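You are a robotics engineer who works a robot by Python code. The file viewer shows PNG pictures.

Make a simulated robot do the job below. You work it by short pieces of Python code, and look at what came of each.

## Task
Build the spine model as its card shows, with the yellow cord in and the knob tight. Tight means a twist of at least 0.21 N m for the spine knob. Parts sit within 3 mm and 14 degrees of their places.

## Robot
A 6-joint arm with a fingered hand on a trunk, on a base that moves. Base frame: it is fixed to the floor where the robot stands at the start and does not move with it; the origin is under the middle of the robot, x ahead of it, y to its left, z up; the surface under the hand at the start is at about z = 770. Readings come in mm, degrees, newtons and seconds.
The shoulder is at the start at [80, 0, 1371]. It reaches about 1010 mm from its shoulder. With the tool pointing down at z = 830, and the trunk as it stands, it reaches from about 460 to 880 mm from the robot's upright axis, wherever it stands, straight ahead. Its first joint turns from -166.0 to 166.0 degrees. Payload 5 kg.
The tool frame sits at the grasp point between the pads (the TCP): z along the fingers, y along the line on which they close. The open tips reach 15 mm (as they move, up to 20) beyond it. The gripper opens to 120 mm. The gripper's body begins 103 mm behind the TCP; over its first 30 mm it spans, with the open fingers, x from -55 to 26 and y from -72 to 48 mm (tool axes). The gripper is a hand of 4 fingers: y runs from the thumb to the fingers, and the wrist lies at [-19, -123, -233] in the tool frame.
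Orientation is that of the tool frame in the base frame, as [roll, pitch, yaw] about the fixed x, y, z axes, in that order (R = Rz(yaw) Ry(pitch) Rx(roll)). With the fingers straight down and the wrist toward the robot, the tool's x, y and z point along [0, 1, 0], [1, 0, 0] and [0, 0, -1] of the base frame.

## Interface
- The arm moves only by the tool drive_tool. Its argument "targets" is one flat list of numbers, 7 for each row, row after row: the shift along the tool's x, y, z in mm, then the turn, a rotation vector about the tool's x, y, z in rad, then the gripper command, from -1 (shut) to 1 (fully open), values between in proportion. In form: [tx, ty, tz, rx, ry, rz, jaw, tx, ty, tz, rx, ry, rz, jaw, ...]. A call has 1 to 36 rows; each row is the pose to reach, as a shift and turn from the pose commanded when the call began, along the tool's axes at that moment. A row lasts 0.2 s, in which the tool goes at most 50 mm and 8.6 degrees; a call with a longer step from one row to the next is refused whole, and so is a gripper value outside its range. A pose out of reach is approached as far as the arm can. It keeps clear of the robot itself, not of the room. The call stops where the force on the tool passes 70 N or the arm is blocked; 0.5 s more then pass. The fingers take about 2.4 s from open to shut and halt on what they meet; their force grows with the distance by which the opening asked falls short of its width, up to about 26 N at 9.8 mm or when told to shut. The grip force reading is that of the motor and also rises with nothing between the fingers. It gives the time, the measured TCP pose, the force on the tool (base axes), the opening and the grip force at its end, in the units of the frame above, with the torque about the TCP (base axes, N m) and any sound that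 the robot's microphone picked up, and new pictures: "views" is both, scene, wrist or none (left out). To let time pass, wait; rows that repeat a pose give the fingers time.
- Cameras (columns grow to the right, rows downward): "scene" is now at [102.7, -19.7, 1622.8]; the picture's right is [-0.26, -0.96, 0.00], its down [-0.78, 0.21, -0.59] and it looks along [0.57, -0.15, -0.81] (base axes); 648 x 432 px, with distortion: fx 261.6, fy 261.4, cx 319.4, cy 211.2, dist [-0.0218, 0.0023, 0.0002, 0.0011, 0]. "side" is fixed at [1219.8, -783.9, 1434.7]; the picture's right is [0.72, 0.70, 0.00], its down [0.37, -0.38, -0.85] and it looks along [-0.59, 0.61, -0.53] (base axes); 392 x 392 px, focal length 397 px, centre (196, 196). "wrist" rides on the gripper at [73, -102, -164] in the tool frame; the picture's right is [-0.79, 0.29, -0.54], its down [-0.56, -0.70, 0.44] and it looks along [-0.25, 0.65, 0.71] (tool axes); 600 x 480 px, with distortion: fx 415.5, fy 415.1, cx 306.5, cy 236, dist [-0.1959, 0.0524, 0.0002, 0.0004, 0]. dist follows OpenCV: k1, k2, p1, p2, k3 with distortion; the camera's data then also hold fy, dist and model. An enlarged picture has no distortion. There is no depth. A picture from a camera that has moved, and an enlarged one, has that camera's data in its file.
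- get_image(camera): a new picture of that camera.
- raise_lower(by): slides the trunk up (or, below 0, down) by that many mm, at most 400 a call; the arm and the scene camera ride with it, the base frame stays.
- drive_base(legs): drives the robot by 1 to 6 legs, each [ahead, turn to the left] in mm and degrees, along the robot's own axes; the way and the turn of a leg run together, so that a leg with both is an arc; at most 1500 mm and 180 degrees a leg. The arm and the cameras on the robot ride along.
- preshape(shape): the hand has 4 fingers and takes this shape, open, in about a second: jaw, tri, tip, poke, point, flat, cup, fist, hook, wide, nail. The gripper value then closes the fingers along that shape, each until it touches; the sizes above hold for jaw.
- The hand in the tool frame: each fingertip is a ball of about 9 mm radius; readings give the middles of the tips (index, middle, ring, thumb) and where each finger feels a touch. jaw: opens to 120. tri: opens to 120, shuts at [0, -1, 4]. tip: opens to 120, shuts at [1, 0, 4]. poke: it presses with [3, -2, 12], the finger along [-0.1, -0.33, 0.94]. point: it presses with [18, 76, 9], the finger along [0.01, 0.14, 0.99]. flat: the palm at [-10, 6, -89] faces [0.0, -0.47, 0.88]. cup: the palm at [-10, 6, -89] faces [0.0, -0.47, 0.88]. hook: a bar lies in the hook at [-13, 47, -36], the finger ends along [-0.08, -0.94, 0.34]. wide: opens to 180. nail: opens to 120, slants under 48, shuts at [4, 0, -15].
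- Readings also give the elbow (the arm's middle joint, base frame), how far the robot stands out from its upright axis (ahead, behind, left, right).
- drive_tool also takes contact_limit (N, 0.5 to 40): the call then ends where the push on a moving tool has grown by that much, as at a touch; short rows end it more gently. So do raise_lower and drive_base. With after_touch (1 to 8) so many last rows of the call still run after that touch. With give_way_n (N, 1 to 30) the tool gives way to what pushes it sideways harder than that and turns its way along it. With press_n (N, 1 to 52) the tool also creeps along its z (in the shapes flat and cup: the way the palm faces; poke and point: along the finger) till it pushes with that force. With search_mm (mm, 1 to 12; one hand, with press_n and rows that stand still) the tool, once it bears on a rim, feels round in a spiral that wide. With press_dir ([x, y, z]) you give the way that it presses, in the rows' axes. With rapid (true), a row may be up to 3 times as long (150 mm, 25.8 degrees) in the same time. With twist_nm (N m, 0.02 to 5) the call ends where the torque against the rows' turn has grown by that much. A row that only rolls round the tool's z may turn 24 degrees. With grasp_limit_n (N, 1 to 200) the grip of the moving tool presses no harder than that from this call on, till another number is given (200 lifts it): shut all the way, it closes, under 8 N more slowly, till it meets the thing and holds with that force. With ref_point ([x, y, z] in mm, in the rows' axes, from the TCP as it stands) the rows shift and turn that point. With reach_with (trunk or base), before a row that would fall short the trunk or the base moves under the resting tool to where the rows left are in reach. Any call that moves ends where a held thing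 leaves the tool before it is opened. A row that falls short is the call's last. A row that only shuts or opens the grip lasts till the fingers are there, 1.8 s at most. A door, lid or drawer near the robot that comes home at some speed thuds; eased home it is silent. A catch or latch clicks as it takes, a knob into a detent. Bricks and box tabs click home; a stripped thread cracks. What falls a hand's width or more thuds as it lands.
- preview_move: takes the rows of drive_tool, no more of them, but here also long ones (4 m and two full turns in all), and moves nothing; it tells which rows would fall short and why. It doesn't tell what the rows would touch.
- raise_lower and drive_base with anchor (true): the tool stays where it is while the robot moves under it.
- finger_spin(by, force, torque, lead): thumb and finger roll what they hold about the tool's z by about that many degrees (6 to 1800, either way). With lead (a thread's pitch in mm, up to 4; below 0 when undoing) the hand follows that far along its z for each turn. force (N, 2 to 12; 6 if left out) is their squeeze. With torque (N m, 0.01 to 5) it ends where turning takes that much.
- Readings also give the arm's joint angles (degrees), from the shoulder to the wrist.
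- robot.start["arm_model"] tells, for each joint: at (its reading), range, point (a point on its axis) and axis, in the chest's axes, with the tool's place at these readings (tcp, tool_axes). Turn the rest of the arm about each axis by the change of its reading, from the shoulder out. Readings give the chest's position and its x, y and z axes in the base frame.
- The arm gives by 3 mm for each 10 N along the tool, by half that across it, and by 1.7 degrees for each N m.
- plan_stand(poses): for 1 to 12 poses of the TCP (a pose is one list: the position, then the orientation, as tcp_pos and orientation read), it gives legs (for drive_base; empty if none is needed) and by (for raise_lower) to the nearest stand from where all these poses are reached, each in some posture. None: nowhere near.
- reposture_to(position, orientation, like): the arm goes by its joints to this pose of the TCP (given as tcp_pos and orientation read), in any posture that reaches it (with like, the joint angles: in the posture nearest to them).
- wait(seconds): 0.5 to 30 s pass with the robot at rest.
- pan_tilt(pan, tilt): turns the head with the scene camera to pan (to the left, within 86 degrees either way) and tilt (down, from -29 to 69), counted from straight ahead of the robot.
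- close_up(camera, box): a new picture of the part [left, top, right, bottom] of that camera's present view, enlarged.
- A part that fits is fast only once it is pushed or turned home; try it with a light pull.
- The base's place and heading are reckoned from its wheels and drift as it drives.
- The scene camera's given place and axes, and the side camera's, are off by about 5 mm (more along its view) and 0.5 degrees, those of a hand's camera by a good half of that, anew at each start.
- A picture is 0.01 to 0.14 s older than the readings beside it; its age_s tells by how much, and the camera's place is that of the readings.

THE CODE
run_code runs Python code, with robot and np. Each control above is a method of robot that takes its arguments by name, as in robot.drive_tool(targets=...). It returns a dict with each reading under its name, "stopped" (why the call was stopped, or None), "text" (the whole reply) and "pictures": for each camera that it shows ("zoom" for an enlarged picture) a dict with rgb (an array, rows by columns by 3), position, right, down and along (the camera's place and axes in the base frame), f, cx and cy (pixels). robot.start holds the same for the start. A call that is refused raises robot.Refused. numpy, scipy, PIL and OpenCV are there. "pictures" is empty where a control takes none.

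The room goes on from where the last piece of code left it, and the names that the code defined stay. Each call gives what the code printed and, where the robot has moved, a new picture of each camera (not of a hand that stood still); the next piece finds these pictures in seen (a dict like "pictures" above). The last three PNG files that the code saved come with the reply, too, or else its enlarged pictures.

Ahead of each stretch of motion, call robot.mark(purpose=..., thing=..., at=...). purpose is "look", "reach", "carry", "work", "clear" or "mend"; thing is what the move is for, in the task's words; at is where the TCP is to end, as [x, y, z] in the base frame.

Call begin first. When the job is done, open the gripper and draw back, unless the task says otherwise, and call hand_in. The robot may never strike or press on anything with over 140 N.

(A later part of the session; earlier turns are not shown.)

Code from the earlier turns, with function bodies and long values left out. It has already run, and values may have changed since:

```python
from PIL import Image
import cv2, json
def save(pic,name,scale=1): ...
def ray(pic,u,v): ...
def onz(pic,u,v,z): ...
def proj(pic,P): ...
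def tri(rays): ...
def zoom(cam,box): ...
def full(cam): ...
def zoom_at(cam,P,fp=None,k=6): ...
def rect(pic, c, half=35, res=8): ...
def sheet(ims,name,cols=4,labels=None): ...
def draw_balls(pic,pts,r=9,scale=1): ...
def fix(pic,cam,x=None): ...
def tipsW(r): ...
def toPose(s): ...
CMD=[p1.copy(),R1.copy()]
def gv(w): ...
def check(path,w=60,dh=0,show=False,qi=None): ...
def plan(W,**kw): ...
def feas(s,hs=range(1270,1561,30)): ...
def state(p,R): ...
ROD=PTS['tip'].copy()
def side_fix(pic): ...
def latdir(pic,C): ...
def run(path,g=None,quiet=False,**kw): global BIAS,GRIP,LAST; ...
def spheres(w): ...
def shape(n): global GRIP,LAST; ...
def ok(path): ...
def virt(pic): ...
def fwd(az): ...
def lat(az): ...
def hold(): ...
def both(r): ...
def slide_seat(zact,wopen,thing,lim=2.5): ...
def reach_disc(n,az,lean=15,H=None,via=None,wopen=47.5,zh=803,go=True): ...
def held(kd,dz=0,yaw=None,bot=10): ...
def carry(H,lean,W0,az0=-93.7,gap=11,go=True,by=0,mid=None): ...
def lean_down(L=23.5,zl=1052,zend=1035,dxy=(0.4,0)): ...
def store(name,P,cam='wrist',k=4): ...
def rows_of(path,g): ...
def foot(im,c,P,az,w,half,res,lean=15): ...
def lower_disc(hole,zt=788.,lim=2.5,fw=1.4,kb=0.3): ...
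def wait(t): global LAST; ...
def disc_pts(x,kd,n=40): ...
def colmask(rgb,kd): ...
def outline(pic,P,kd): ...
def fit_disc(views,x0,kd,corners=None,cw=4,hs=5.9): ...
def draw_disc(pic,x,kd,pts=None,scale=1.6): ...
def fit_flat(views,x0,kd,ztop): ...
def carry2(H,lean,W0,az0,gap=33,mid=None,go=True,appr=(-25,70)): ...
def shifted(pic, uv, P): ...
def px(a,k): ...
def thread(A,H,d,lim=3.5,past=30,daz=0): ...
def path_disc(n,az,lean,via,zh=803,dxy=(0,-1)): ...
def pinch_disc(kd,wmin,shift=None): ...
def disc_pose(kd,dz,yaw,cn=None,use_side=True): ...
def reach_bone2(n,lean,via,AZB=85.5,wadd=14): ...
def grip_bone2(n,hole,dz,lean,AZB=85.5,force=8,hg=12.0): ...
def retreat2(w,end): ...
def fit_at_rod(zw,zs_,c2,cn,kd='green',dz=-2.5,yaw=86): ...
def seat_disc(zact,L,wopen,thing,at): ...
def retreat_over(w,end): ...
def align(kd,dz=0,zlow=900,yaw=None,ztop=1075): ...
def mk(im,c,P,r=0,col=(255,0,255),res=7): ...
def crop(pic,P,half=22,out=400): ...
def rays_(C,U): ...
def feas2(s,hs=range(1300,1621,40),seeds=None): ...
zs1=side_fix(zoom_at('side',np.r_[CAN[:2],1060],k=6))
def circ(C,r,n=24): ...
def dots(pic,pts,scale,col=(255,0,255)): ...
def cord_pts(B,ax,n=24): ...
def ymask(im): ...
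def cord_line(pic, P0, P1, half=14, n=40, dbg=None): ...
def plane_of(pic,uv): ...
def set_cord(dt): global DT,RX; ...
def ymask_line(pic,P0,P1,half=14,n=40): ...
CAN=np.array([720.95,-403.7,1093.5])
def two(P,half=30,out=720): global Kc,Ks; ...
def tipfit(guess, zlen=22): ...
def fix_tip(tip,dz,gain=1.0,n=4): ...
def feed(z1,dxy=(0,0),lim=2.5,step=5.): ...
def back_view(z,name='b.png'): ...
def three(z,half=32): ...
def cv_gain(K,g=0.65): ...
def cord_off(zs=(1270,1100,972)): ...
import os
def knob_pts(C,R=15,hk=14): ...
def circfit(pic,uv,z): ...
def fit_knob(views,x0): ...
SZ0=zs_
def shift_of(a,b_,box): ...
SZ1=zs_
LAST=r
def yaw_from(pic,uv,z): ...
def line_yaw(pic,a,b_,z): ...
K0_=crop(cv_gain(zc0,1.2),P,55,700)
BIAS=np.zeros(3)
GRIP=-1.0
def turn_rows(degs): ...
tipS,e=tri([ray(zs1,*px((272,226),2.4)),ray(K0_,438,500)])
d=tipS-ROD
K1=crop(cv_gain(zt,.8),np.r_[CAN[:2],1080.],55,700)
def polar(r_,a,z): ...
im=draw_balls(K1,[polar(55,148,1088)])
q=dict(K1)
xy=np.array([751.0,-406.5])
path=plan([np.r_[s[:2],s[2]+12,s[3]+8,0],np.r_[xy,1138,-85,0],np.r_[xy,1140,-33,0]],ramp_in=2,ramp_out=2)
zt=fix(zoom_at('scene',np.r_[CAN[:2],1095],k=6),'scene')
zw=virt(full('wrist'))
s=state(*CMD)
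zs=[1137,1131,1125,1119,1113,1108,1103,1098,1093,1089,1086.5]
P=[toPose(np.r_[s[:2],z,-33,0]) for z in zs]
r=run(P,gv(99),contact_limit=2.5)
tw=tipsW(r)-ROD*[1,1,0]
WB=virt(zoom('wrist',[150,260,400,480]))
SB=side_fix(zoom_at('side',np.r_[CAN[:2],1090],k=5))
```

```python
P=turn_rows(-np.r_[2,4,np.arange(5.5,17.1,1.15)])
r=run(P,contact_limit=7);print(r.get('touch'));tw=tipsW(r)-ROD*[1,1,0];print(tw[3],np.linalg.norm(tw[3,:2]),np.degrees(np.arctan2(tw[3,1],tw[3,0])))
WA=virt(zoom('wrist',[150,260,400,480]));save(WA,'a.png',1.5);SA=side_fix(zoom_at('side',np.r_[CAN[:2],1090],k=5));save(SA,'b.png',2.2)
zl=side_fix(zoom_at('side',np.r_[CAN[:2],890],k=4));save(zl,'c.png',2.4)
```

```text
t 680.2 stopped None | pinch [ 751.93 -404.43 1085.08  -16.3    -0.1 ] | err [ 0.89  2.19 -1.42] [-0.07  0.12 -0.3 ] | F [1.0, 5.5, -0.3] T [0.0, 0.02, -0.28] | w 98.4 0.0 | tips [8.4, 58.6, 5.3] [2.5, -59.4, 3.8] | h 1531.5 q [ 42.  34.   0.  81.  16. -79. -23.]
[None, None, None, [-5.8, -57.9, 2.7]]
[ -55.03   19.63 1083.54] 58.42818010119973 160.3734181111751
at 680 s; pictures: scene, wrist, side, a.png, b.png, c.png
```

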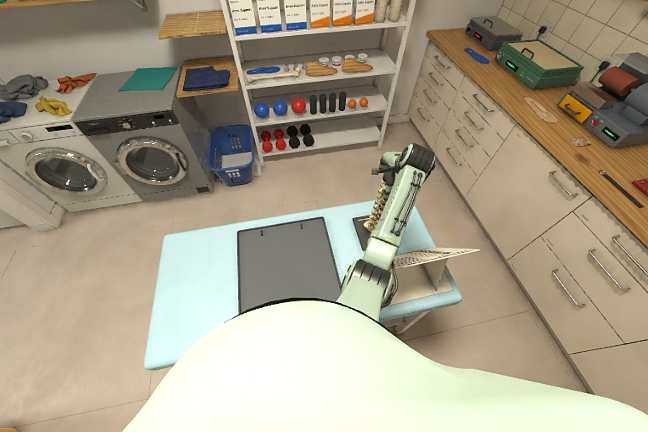

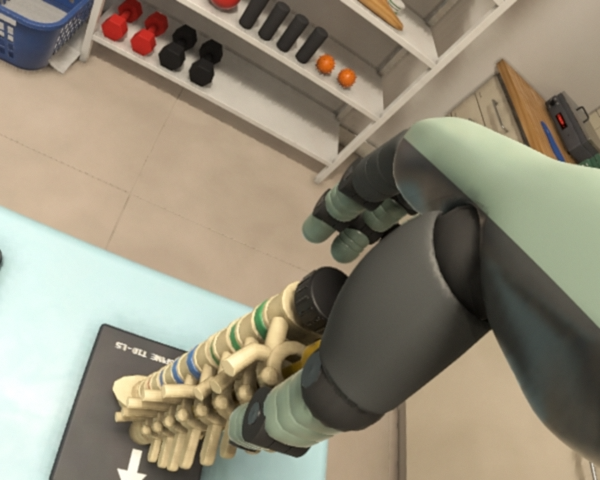

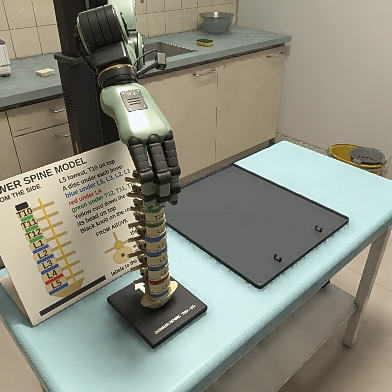

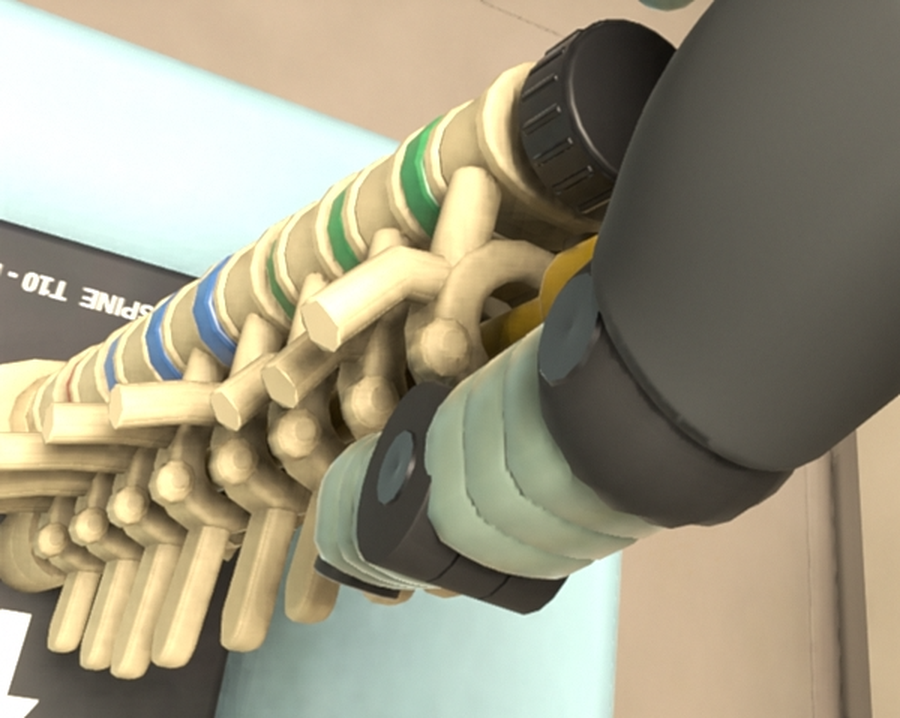

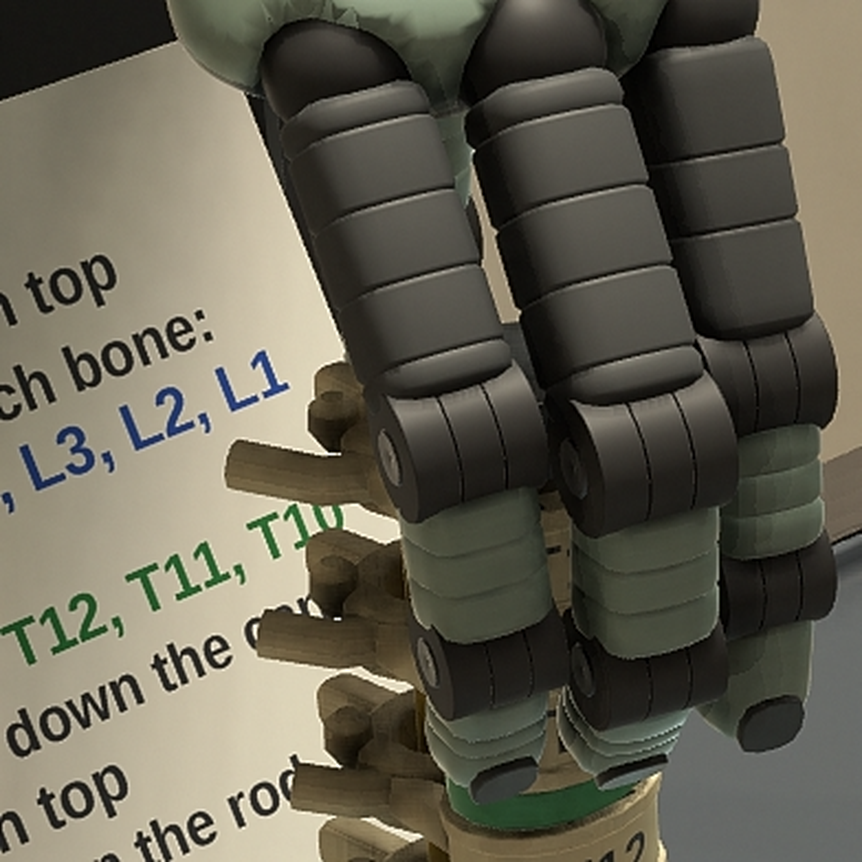

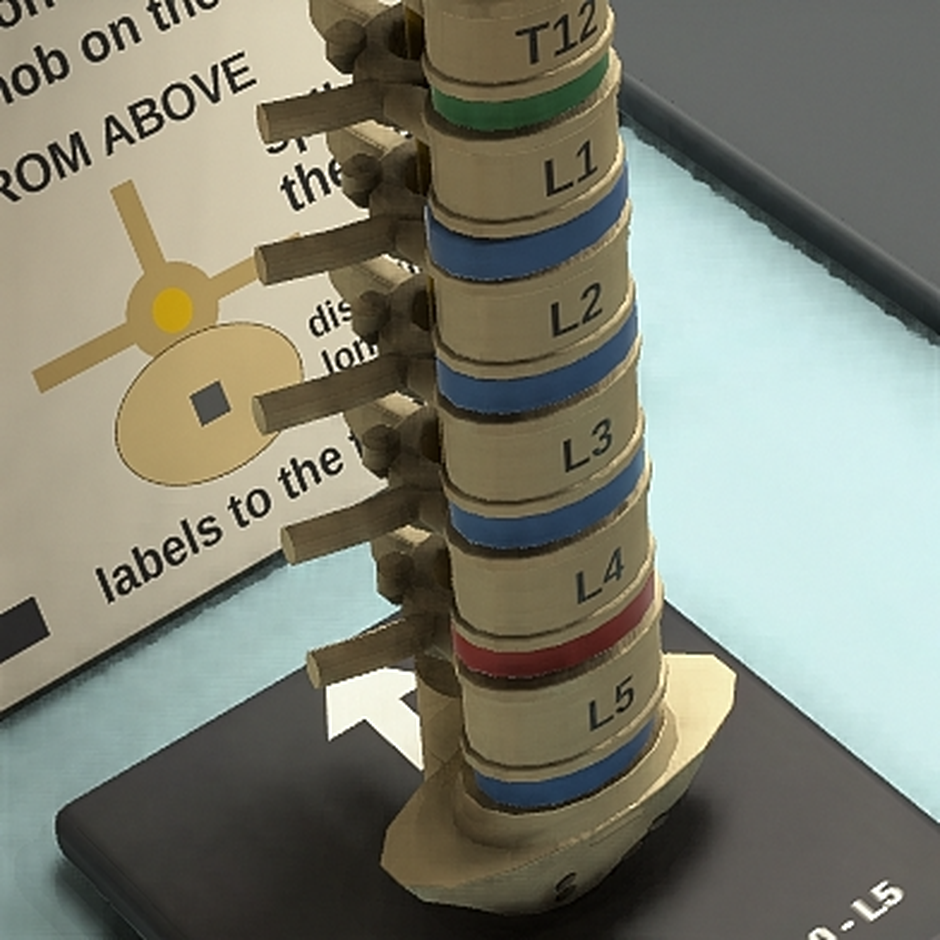

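```python
def t10yaw(pic,uv,r_=51.7):
    o,d=ray(pic,*uv);a=d[:2]@d[:2];b_=2*d[:2]@(o[:2]-ROD[:2]);c=((o[:2]-ROD[:2])**2).sum()-r_**2
    P=onz(pic,*uv,1092.1);v=P[:2]-ROD[:2];return round(np.degrees(np.arctan2(v[1],v[0]))+157.0-10.7,1),round(np.linalg.norm(v),1)
print(t10yaw(SA,px((233,464),2.2)))
print('T11',yaw_from(SA,px((263,638),2.2),1060),'(-155.5 was -3.2 deg)')
```

```text
(np.float64(-5.3), np.float64(51.4))
T11 (np.float64(-150.4), np.float64(48.9)) (-155.5 was -3.2 deg)
at 680 s; pictures: none, as the robot has not moved
```

```python
r=run(turn_rows(-np.array([1,2,3,4,4.6])),contact_limit=3.5);print(r.get('touch'))
SA=side_fix(zoom_at('side',np.r_[CAN[:2],1090],k=5));save(SA,'a.png',2.2)
s=state(*CMD);xy=s[:2]
path=plan([np.r_[xy,s[2],s[3]-7,0],np.r_[xy,s[2]+2,s[3]-14,0],np.r_[xy,s[2]+25,s[3]-17,0],np.r_[xy,1135,-42,0],np.r_[xy,1141,-58,0]],vmax=20,wmax=6,ramp_in=1,ramp_out=2)
print([np.r_[state(p,R)[2:4]].round(0) for p,R in path]);assert ok(path)
r=run(path);print(r.get('touch'))
shape('tip')
SB=side_fix(zoom_at('side',np.r_[CAN[:2],1090],k=5));save(SB,'b.png',2.2)
save(zoom('wrist',[200,270,350,420]),'c.png',1.5)
```

```text
t 681.7 stopped None | pinch [ 751.81 -404.45 1085.38  -12.      0.2 ] | err [ 0.74  2.17 -1.12] [ 0.2  -0.04 -0.6 ] | F [0.7, 3.4, -0.7] T [0.0, 0.0, -0.19] | w 100.6 0.1 | tips [8.4, 58.6, 5.3] [-1.8, -58.8, 3.5] | h 1531.5 q [ 42.  34.   0.  80.  19. -80. -28.]
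[None, None, None, [-9.7, -58.2, 1.8]]
[array([1087.,  -14.]), array([1088.,  -20.]), array([1094.,  -25.]), array([1112.,  -31.]), array([1123.,  -36.]), array([1130.,  -42.]), array([1135.,  -47.]), array([1139.,  -53.]), array([1140.,  -56.]), array([1141.,  -58.])]
t 684.3 stopped None | pinch [ 753.01 -408.57 1141.68  -58.      0.1 ] | err [ 1.94 -1.92  0.68] [-0.03 -0.14 -0.  ] | F [-0.7, -1.0, -0.2] T [0.02, 0.01, 0.01] | w 99.7 0.0 | tips [8.4, 58.6, 5.3] [-0.2, -59.8, 4.0] | h 1530.6 q [ 33.  35.   0.  89. -16. -88.  21.]
None
at 686 s; pictures: scene, wrist, side, a.png, b.png, c.png
```

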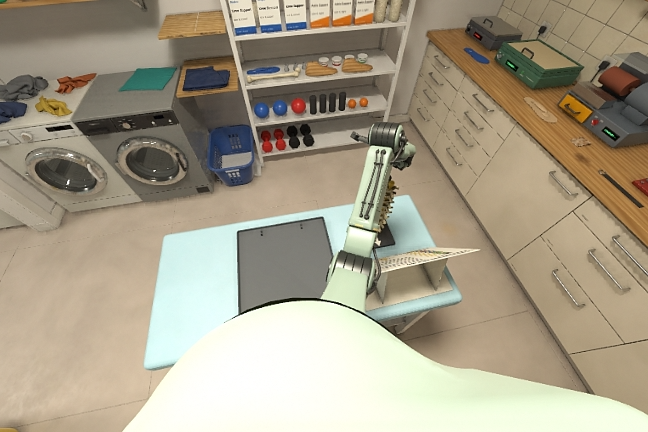

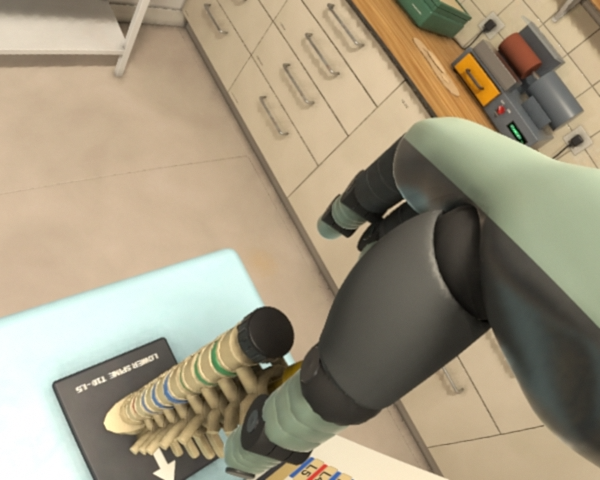

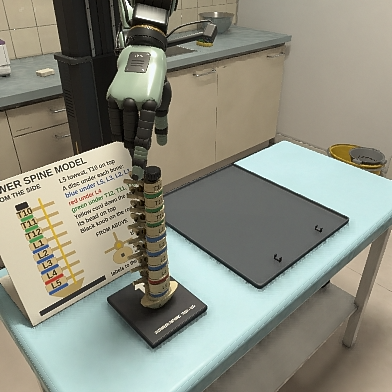

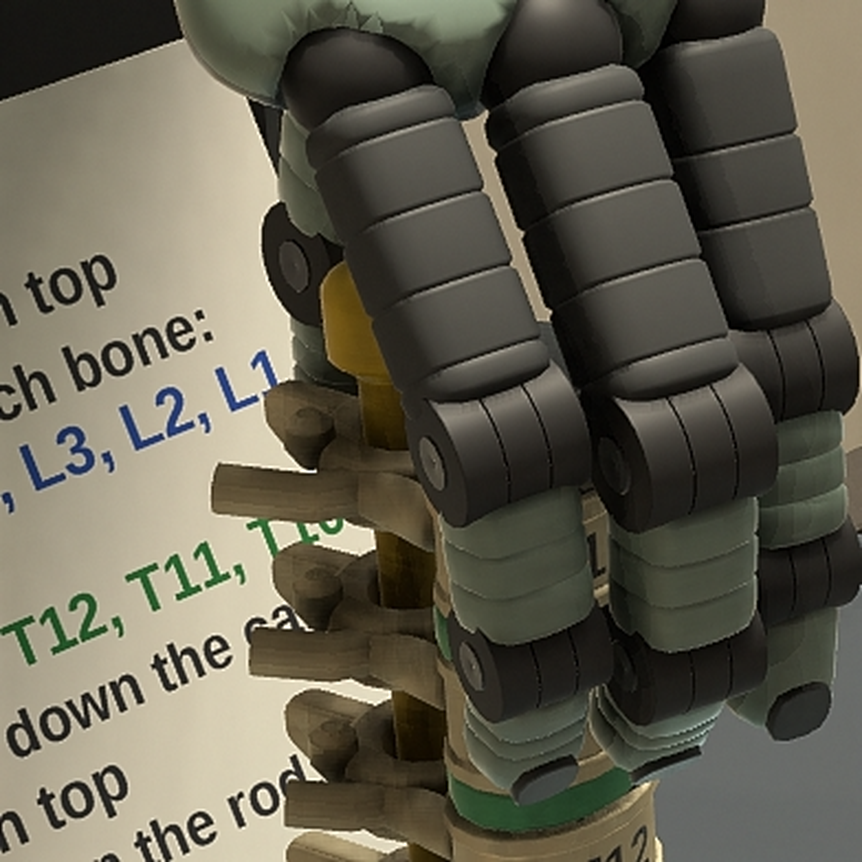

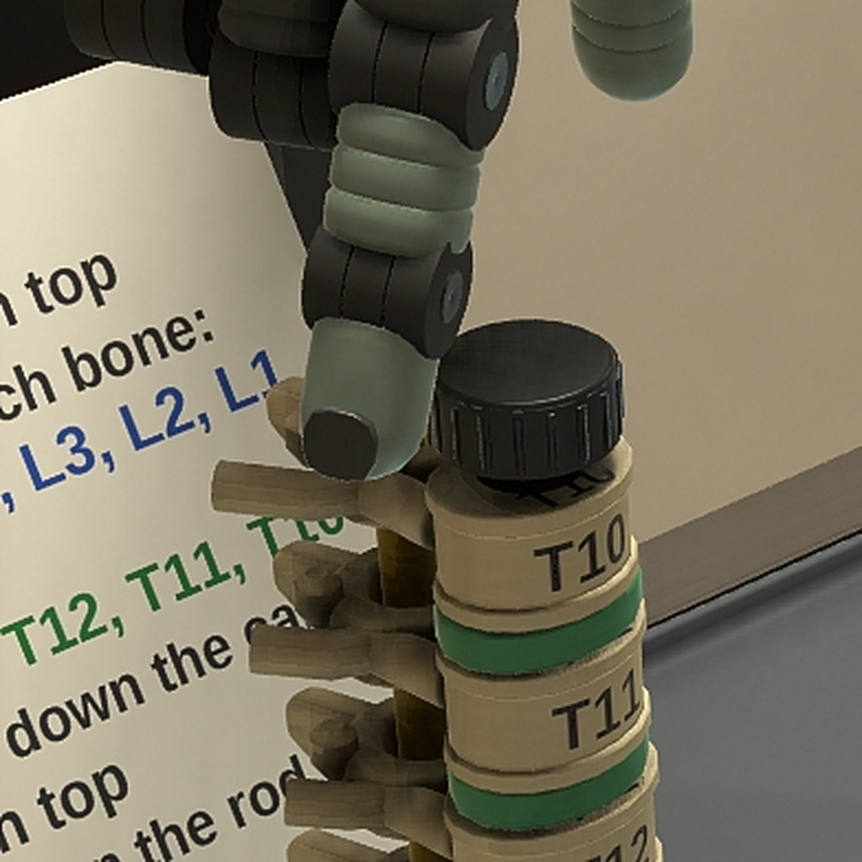

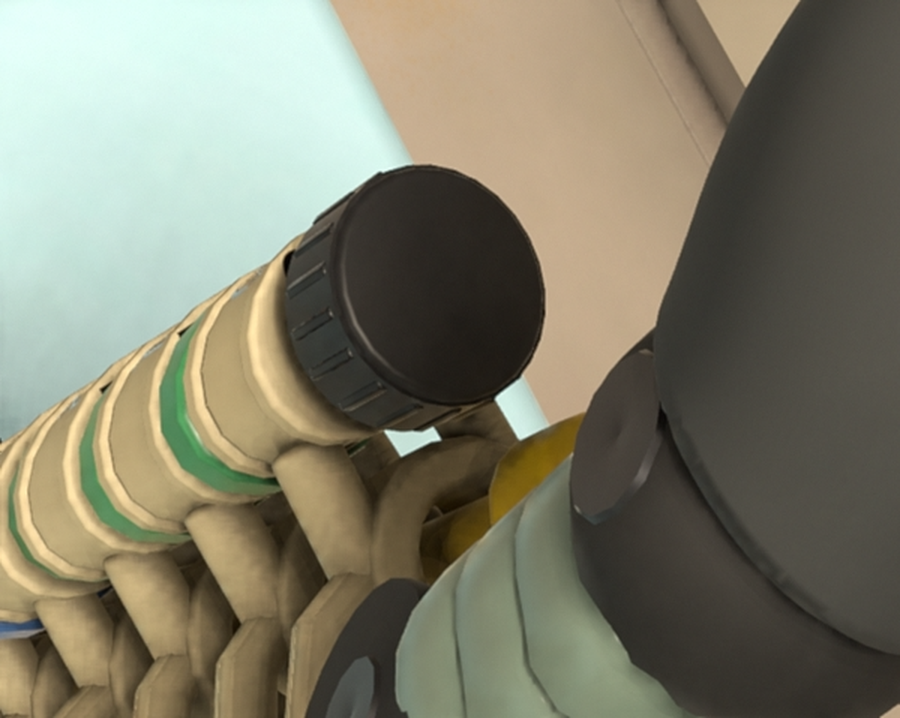

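```python
print('T10',t10yaw(SB,px((217,485),2.2)),'T11',yaw_from(SB,px((253,650),2.2),1060))
zw=virt(zoom('wrist',[200,270,350,420]))
rim=np.array([(415,165),(470,181),(520,229),(544,295),(535,350),(505,385),(450,403),(385,380),(346,331),(330,270),(345,205)],float)
c,e=circfit(zw,px(rim,1.5),1117.1-0.5);print(c,e,'by readings',ROD[:2]-BIAS[:2])
robot.mark(purpose='reach',thing='spine knob',at=[float(ROD[0]),float(ROD[1]),1116.])
s=state(*CMD);xy=0.7*c[:2]+0.3*(ROD[:2]-BIAS[:2])-0.5*fwd(-58)
zs=[1140.5,1139.5,1138,1136,1133,1129,1124,1119,1115,1112.5,1111.3]
P=[toPose(np.r_[xy,z,-58,0]) for z in zs];assert ok(P)
r=run(P,np.interp(np.arange(len(P)),[0,2],[gv(40),gv(40)]),contact_limit=2.5);print(r.get('touch'))
save(zoom('wrist',[220,255,350,385]),'a.png',1.6);save(zoom_at('side',np.r_[ROD[:2],1115],k=6),'b.png',2.4)
```

```text
T10 (np.float64(2.4), np.float64(51.5)) T11 (np.float64(-145.9), np.float64(49.2))
[ 750.71 -406.07   14.63] 0.2877401245645199 by readings [ 749.88 -405.11]
t 690.7 stopped None | pinch [ 751.8  -405.88 1111.57  -57.9     0.  ] | err [1.76 0.18 0.28] [-0.17 -0.11  0.1 ] | F [0.1, 0.0, 0.3] T [0.03, -0.02, 0.02] | w 40.6 0.2 | tips [-0.4, 28.8, 5.6] [0.7, -31.2, 3.3] | h 1530.6 q [ 32.  33.   0.  87. -16. -84.  22.]
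None
at 691 s; pictures: scene, wrist, side, a.png, b.png
```

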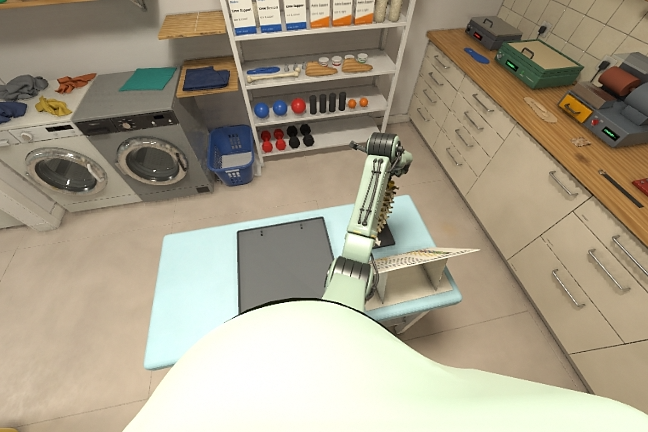

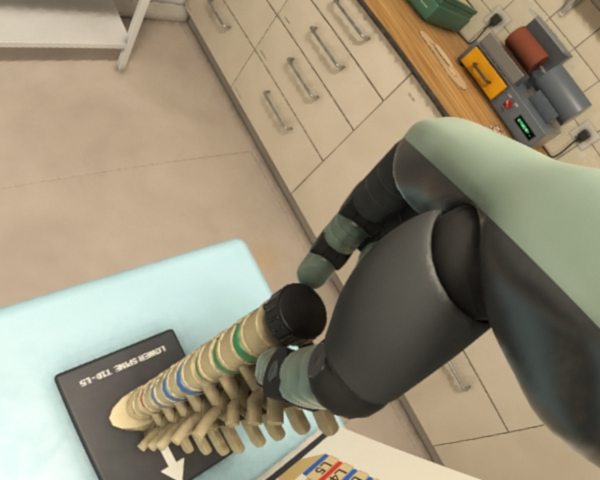

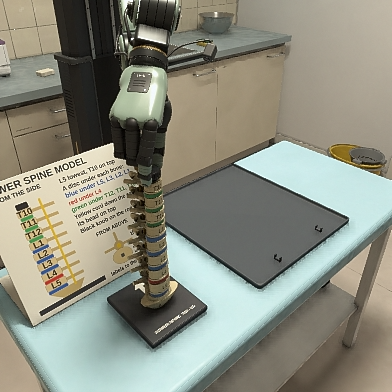

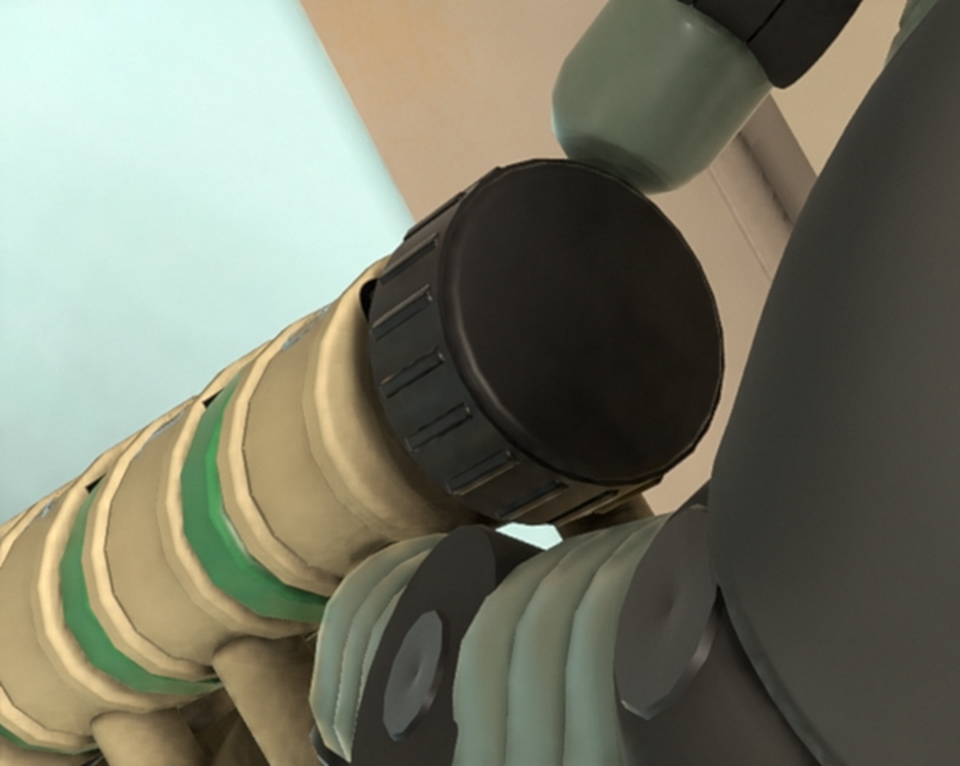

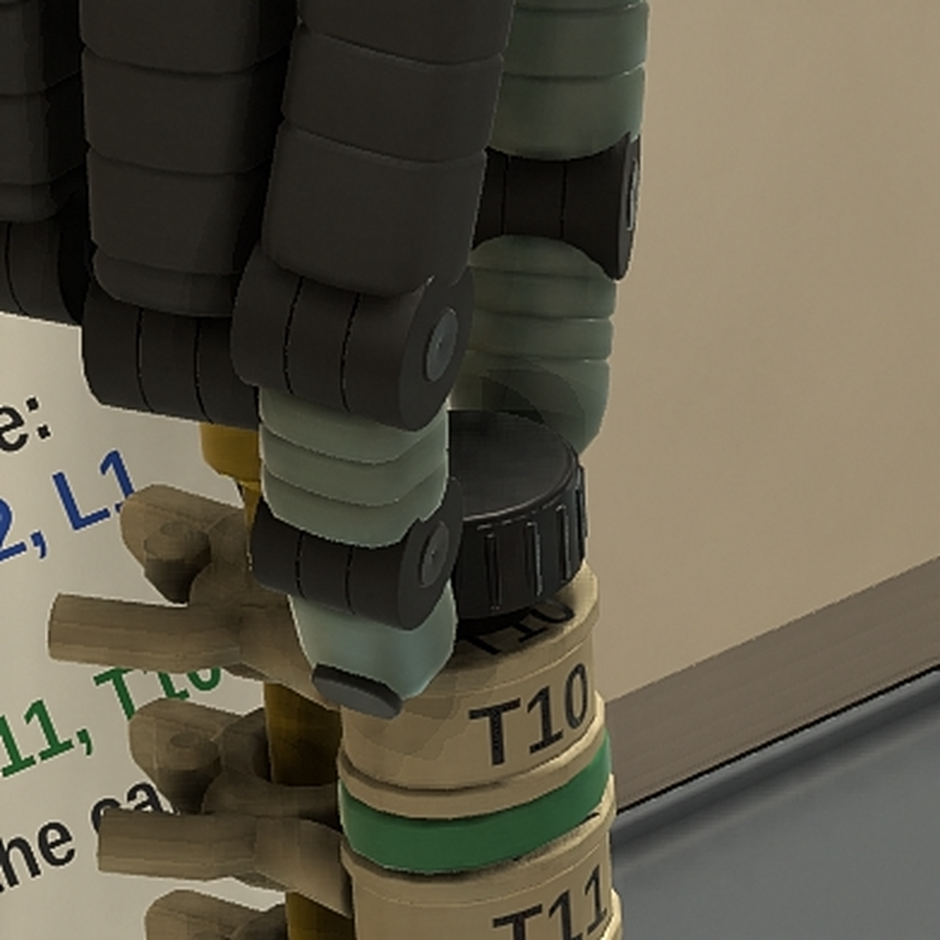

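```python
robot.mark(purpose='work',thing='spine knob',at=[float(ROD[0]),float(ROD[1]),1116.])
s=state(*CMD);Pq=toPose(s+np.r_[-1.2*fwd(-58)+1.3*lat(-58),0.3,0,0])
r=run([Pq,Pq],[GRIP,-1],grasp_limit_n=20);print(r.get('touch'));assert both(r)
WZ1=virt(zoom('wrist',[220,255,350,385]));save(cv_gain(WZ1),'c.png',1.6)
P=turn_rows(np.arange(3,66.1,3));T=check(P[::5]+P[-1:],w=24);assert ok(P)
r=run(P,-1,twist_nm=0.28);print(r['text'][:700])
zw=virt(zoom('wrist',[220,255,350,385]));zs_=side_fix(zoom_at('side',np.r_[ROD[:2],1115],k=6))
save(cv_gain(zw),'a.png',1.6);save(cv_gain(zs_),'b.png',2.6)
```

```text
t 692.9 stopped None | pinch [ 749.7  -408.17 1111.08  -58.      0.1 ] | err [-0.01 -0.38 -0.52] [ 0.05 -0.08  0.  ] | F [-1.8, -1.9, -0.1] T [-0.01, 0.01, 0.01] | w 24.0 19.6 | tips [1.4, 19.3, 3.6] [0.4, -20.5, 3.4] | h 1530.5 q [ 33.  33.   0.  87. -16. -84.  22.]
[[1.8, 13.9, 4.5], None, None, [0.5, -15.9, 3.2]]
rows 6 ikerr 0.0 j4min 52 j6min -106 armaxis-card 213 hand-card 262 hand-rod 3 lowest 1101
t 695.6 stopped stopped in row 9: the torque grew by the amount asked; the commanded pose is now the measured one | pinch [ 752.09 -407.48 1110.88  -80.2     0.1 ] | err [ 0.65 -0.25 -0.25] [0. 0. 0.] | F [1.1, -1.6, 0.2] T [-0.03, -0.06, 0.35] | w 22.3 20.1 | tips [1.9, 17.5, 4.1] [-2.7, -20.5, 3.4] | h 1531.1 q [ 28.  36.   0.  80. -30. -90.  45.]
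time_s: 695.6
tcp_pos: [751.9, -408.2, 1114.9]
orientation: [178.2, -0.1, 9.8]
contact_force: [1.1, -1.6, 0.2]
ft_torque: [-0.03, -0.06, 0.35]
width: 22.3
gripper_force: 20.1
shape: tip
fingertips: [[1.9, 17.5, 4.1], [-11.0, -2.8, -69.4], [-32.6, -4.7, -78.2], [-2.7, -20.5, 3.4]]
touch: [[1.6, 12.9, 4.1], -, -, [-1.7, -15.1, 2.0]]
joint angles: [28.3, 36.3, 0.0, 80.5, -29.5, -90.2, 44.6]
elbow: [429.0, -130.0, 1228.2]
joints allow a turn about the tool's z of: [60.0, -140.0]
trunk travel left (down, up): [-810.0, 30.0]
robot x, y, heading: [108.5, 0.9, -0.1]
stands out: [713.0, 296.0, 338.0, 458.0]
chest position: [108.2, -1.1, 1531.1]
chest axes: [[1.0, -0.0019, -0.0003], [0.0019, 1.0, 0.00
at 696 s; pictures: scene, wrist, side, c.png, a.png, b.png
```

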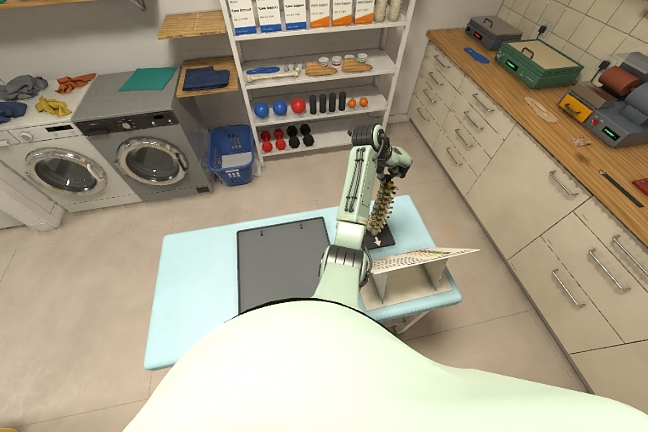

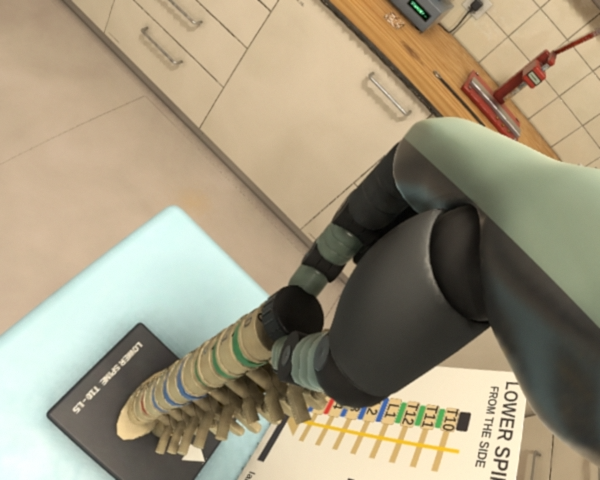

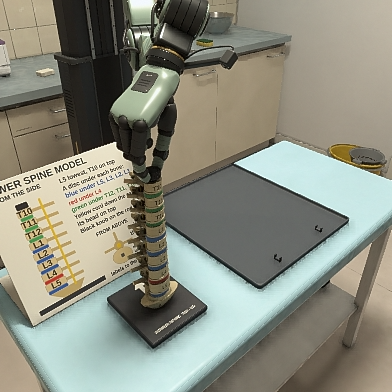

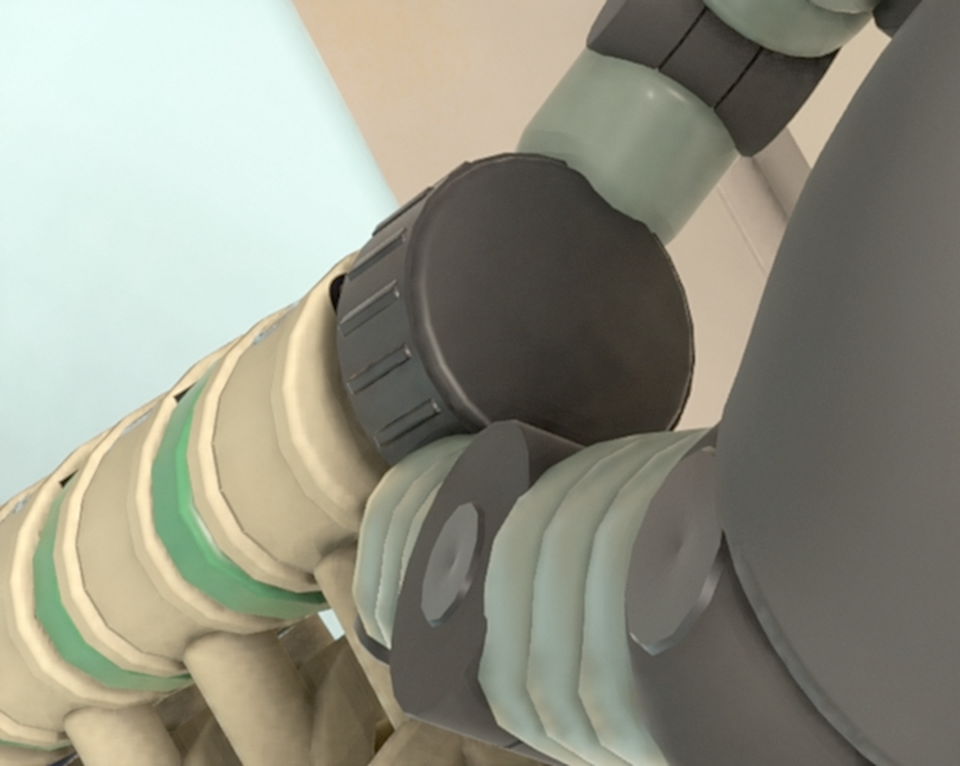

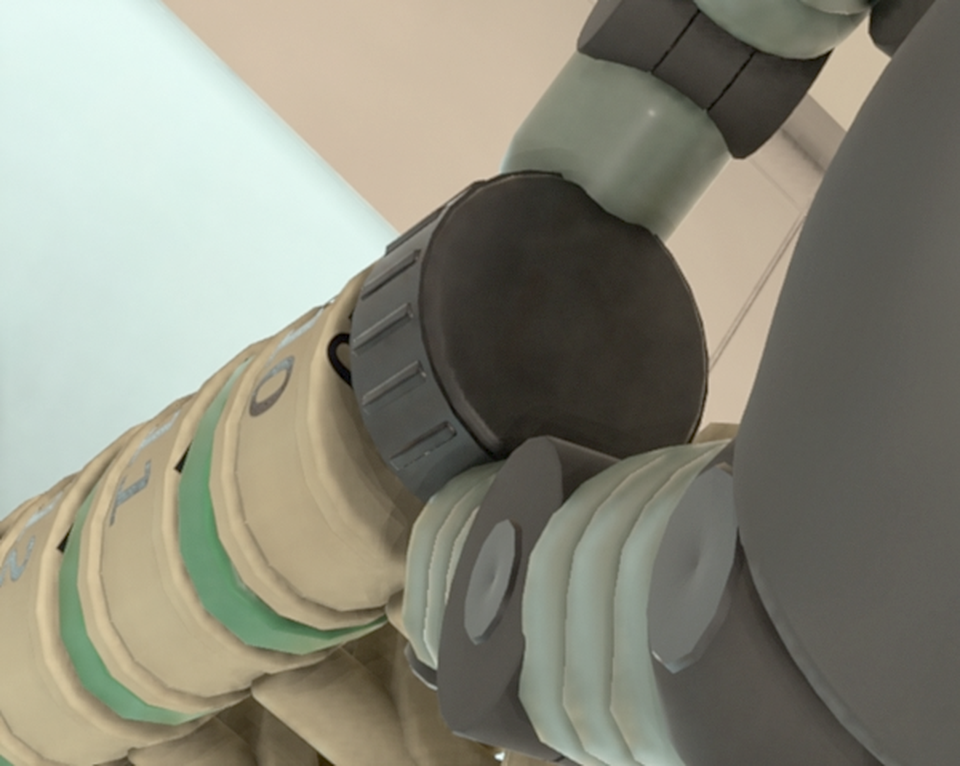

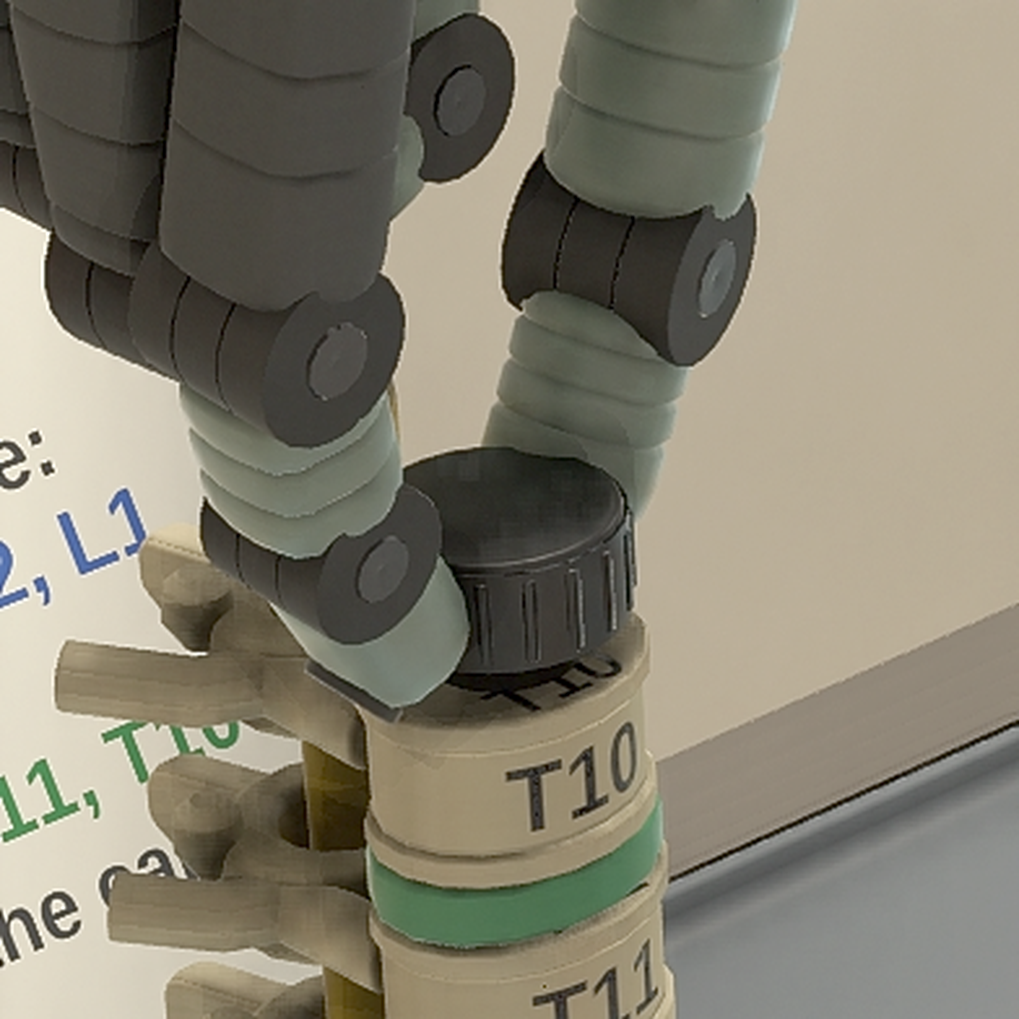

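```python
def knob_top(pic,g):
    # refine the centre from the far silhouette and return an orthophoto of the top
    f=cv2.GaussianBlur(pic['rgb'],(0,0),.8).astype(np.float32).sum(2);return rect(pic,np.r_[g,1117.],half=18,res=16)
c1=onz(WZ1,*px((550,318),1.6),1117.)[:2];c2=onz(zw,*px((564,336),1.6),1117.)[:2]
A1,A2=knob_top(WZ1,c1),knob_top(zw,c2)
def enh(im):
    g=cv2.GaussianBlur(im.astype(np.float32).mean(2),(0,0),3);h=g-cv2.GaussianBlur(g,(0,0),22);return np.repeat(np.clip(128+h*45,0,255).astype(np.uint8)[...,None],3,2)
sheet([cv_gain({'rgb':A1},.6)['rgb'],cv_gain({'rgb':A2},.6)['rgb'],enh(A1),enh(A2)],'a.png',2)
```

```text
at 696 s; pictures: a.png
```

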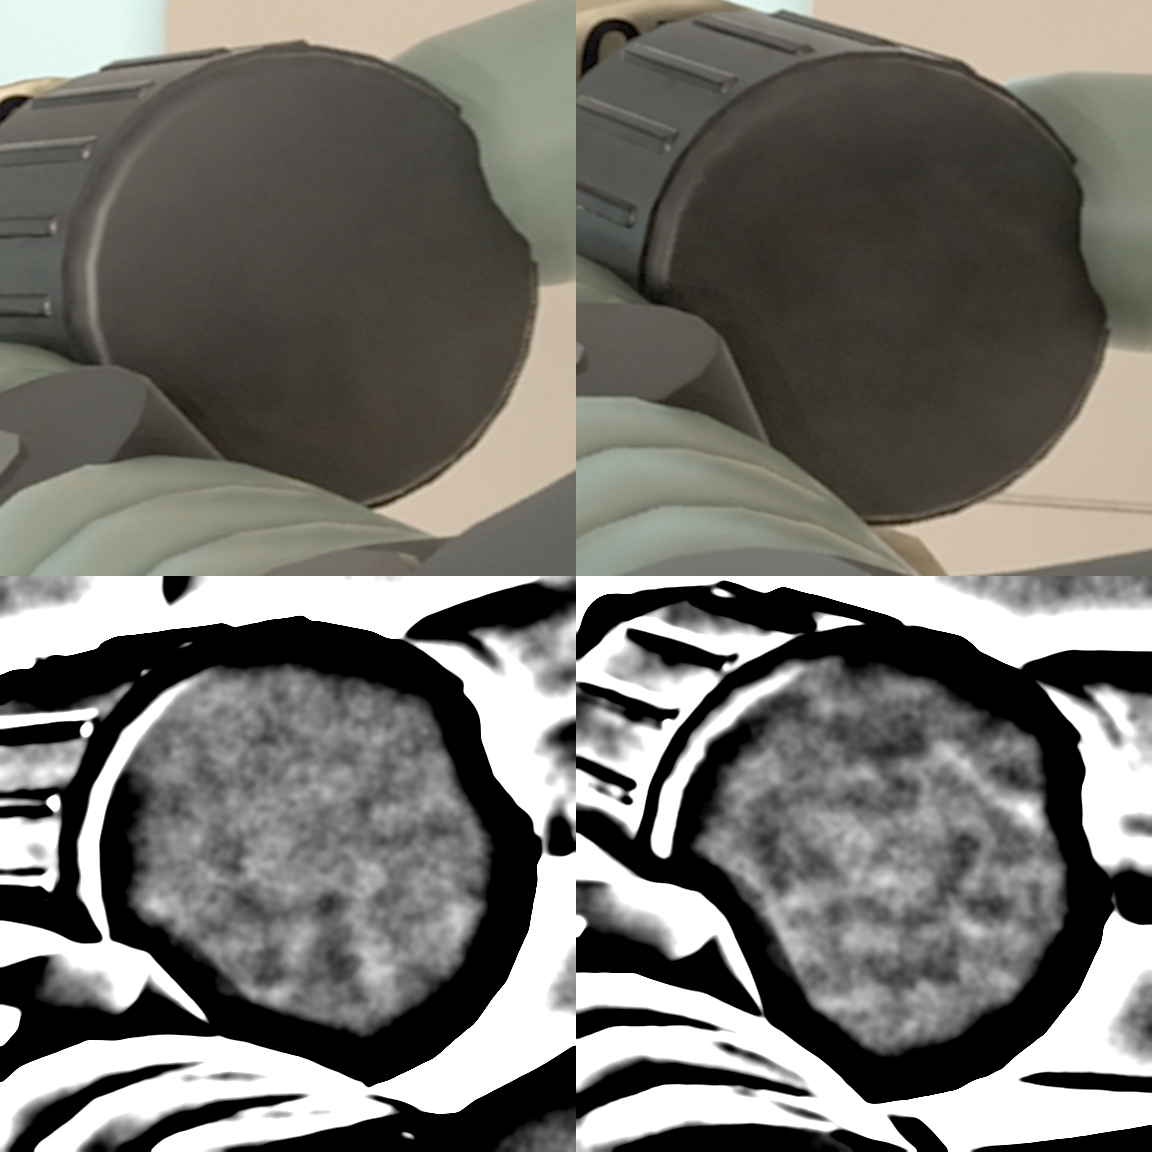

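```python
SD=zs_
for i in range(3):
    r=robot.wait(seconds=0.5);LAST=r;print(r['time_s'],r['ft_torque'],r['contact_force'],r['fingertips'][0],r['fingertips'][3],r.get('touch'),[l for l in r['text'].split('\n') if 'sound' in l.lower() or 'hear' in l.lower()])
zs_=side_fix(zoom_at('side',np.r_[ROD[:2],1115],k=6))
def ribs(pic):
    a=np.radians(np.arange(-80,80.01,.25));n,d=latdir(pic,ROD);n=n[:2];d=-d[:2]/np.linalg.norm(d[:2]);zz=np.arange(1117,1104,-.1)
    P=np.array([[np.r_[ROD[:2]+15.2*(np.cos(t)*d+np.sin(t)*n),z] for t in a] for z in zz]);uv=proj(pic,P.reshape(-1,3)).astype(np.float32).reshape(len(zz),len(a),2)
    return cv2.remap(cv_gain(pic,.55)['rgb'],uv[...,0],uv[...,1],cv2.INTER_CUBIC)
ims=[ribs(p) for p in (SZ0,SZ1,SB,SD,zs_)]
for im in ims: im[::6,320]=(255,0,255)
sheet(ims,'a.png',1,['set on','spin1','after push','stroke 2','now'])
import glob;print(sorted(glob.glob('pics/*'),key=os.path.getmtime)[-8:])
```

```text
696.1 [-0.07, -0.05, 0.31] [-0.7, -1.1, -0.1] [3.3, 17.3, 5.3] [-2.7, -20.5, 3.4] [[1.9, 12.9, 4.3], None, None, [-1.7, -14.3, 2.2]] []
696.6 [-0.05, -0.04, 0.33] [-1.2, -1.3, 0.2] [3.3, 17.3, 5.3] [-1.7, -20.6, 3.1] [[2.0, 13.7, 4.2], None, None, [-1.4, -15.4, 1.9]] []
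697.1 [-0.06, 0.0, 0.33] [-3.2, -1.1, -0.4] [3.3, 17.3, 5.3] [-1.7, -20.6, 3.1] [[1.8, 13.0, 3.6], None, None, [-0.9, -14.0, 1.9]] []
['pics/443_side.json', 'pics/523_wrist.png', 'pics/1166_zoom.png', 'pics/263_wrist.json', 'pics/1578_zoom.png', 'pics/1570_side.png', 'pics/1631_zoom.json', 'pics/564_zoom.json']
at 697 s; pictures: scene, wrist, side, a.png
```

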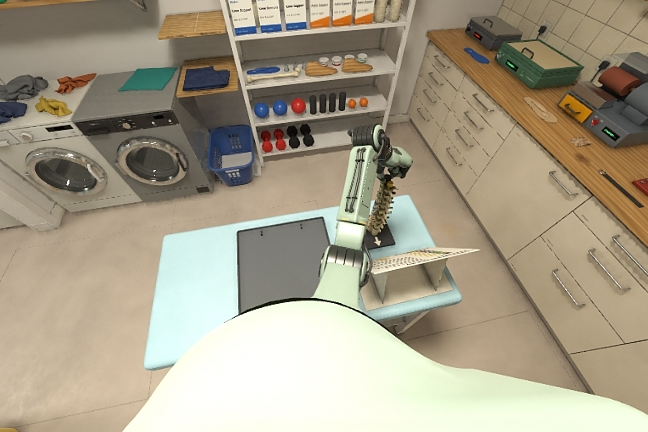

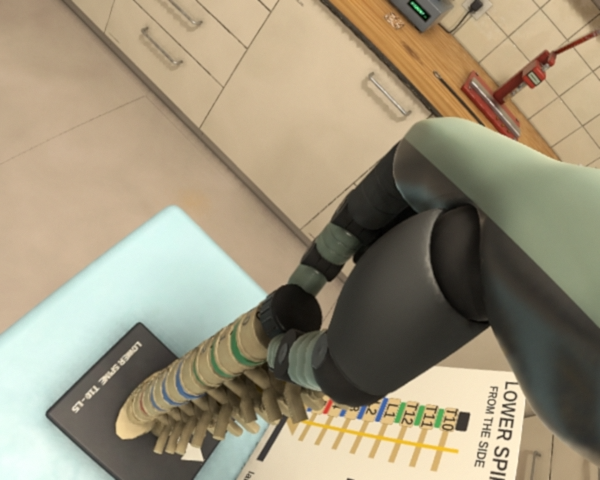

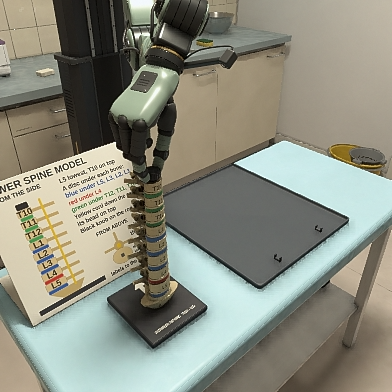

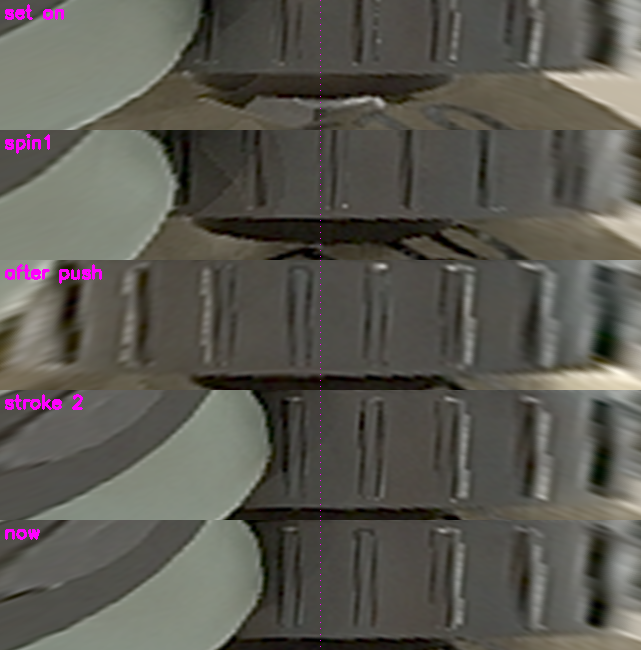

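```python
ims=[]
for pic,uv,k_ in ((WB,(610,90),1.5),(WA,(635,100),1.5),(WZ1,(550,318),1.6)):
    c=onz(pic,*px(uv,k_),1117.)[:2];ims.append(cv_gain({'rgb':rect(pic,np.r_[c,1116.],half=24,res=12)},.6)['rgb'])
sheet(ims,'a.png',3,['before push','mid push','gripped after push'])
```

```text
at 697 s; pictures: a.png
```

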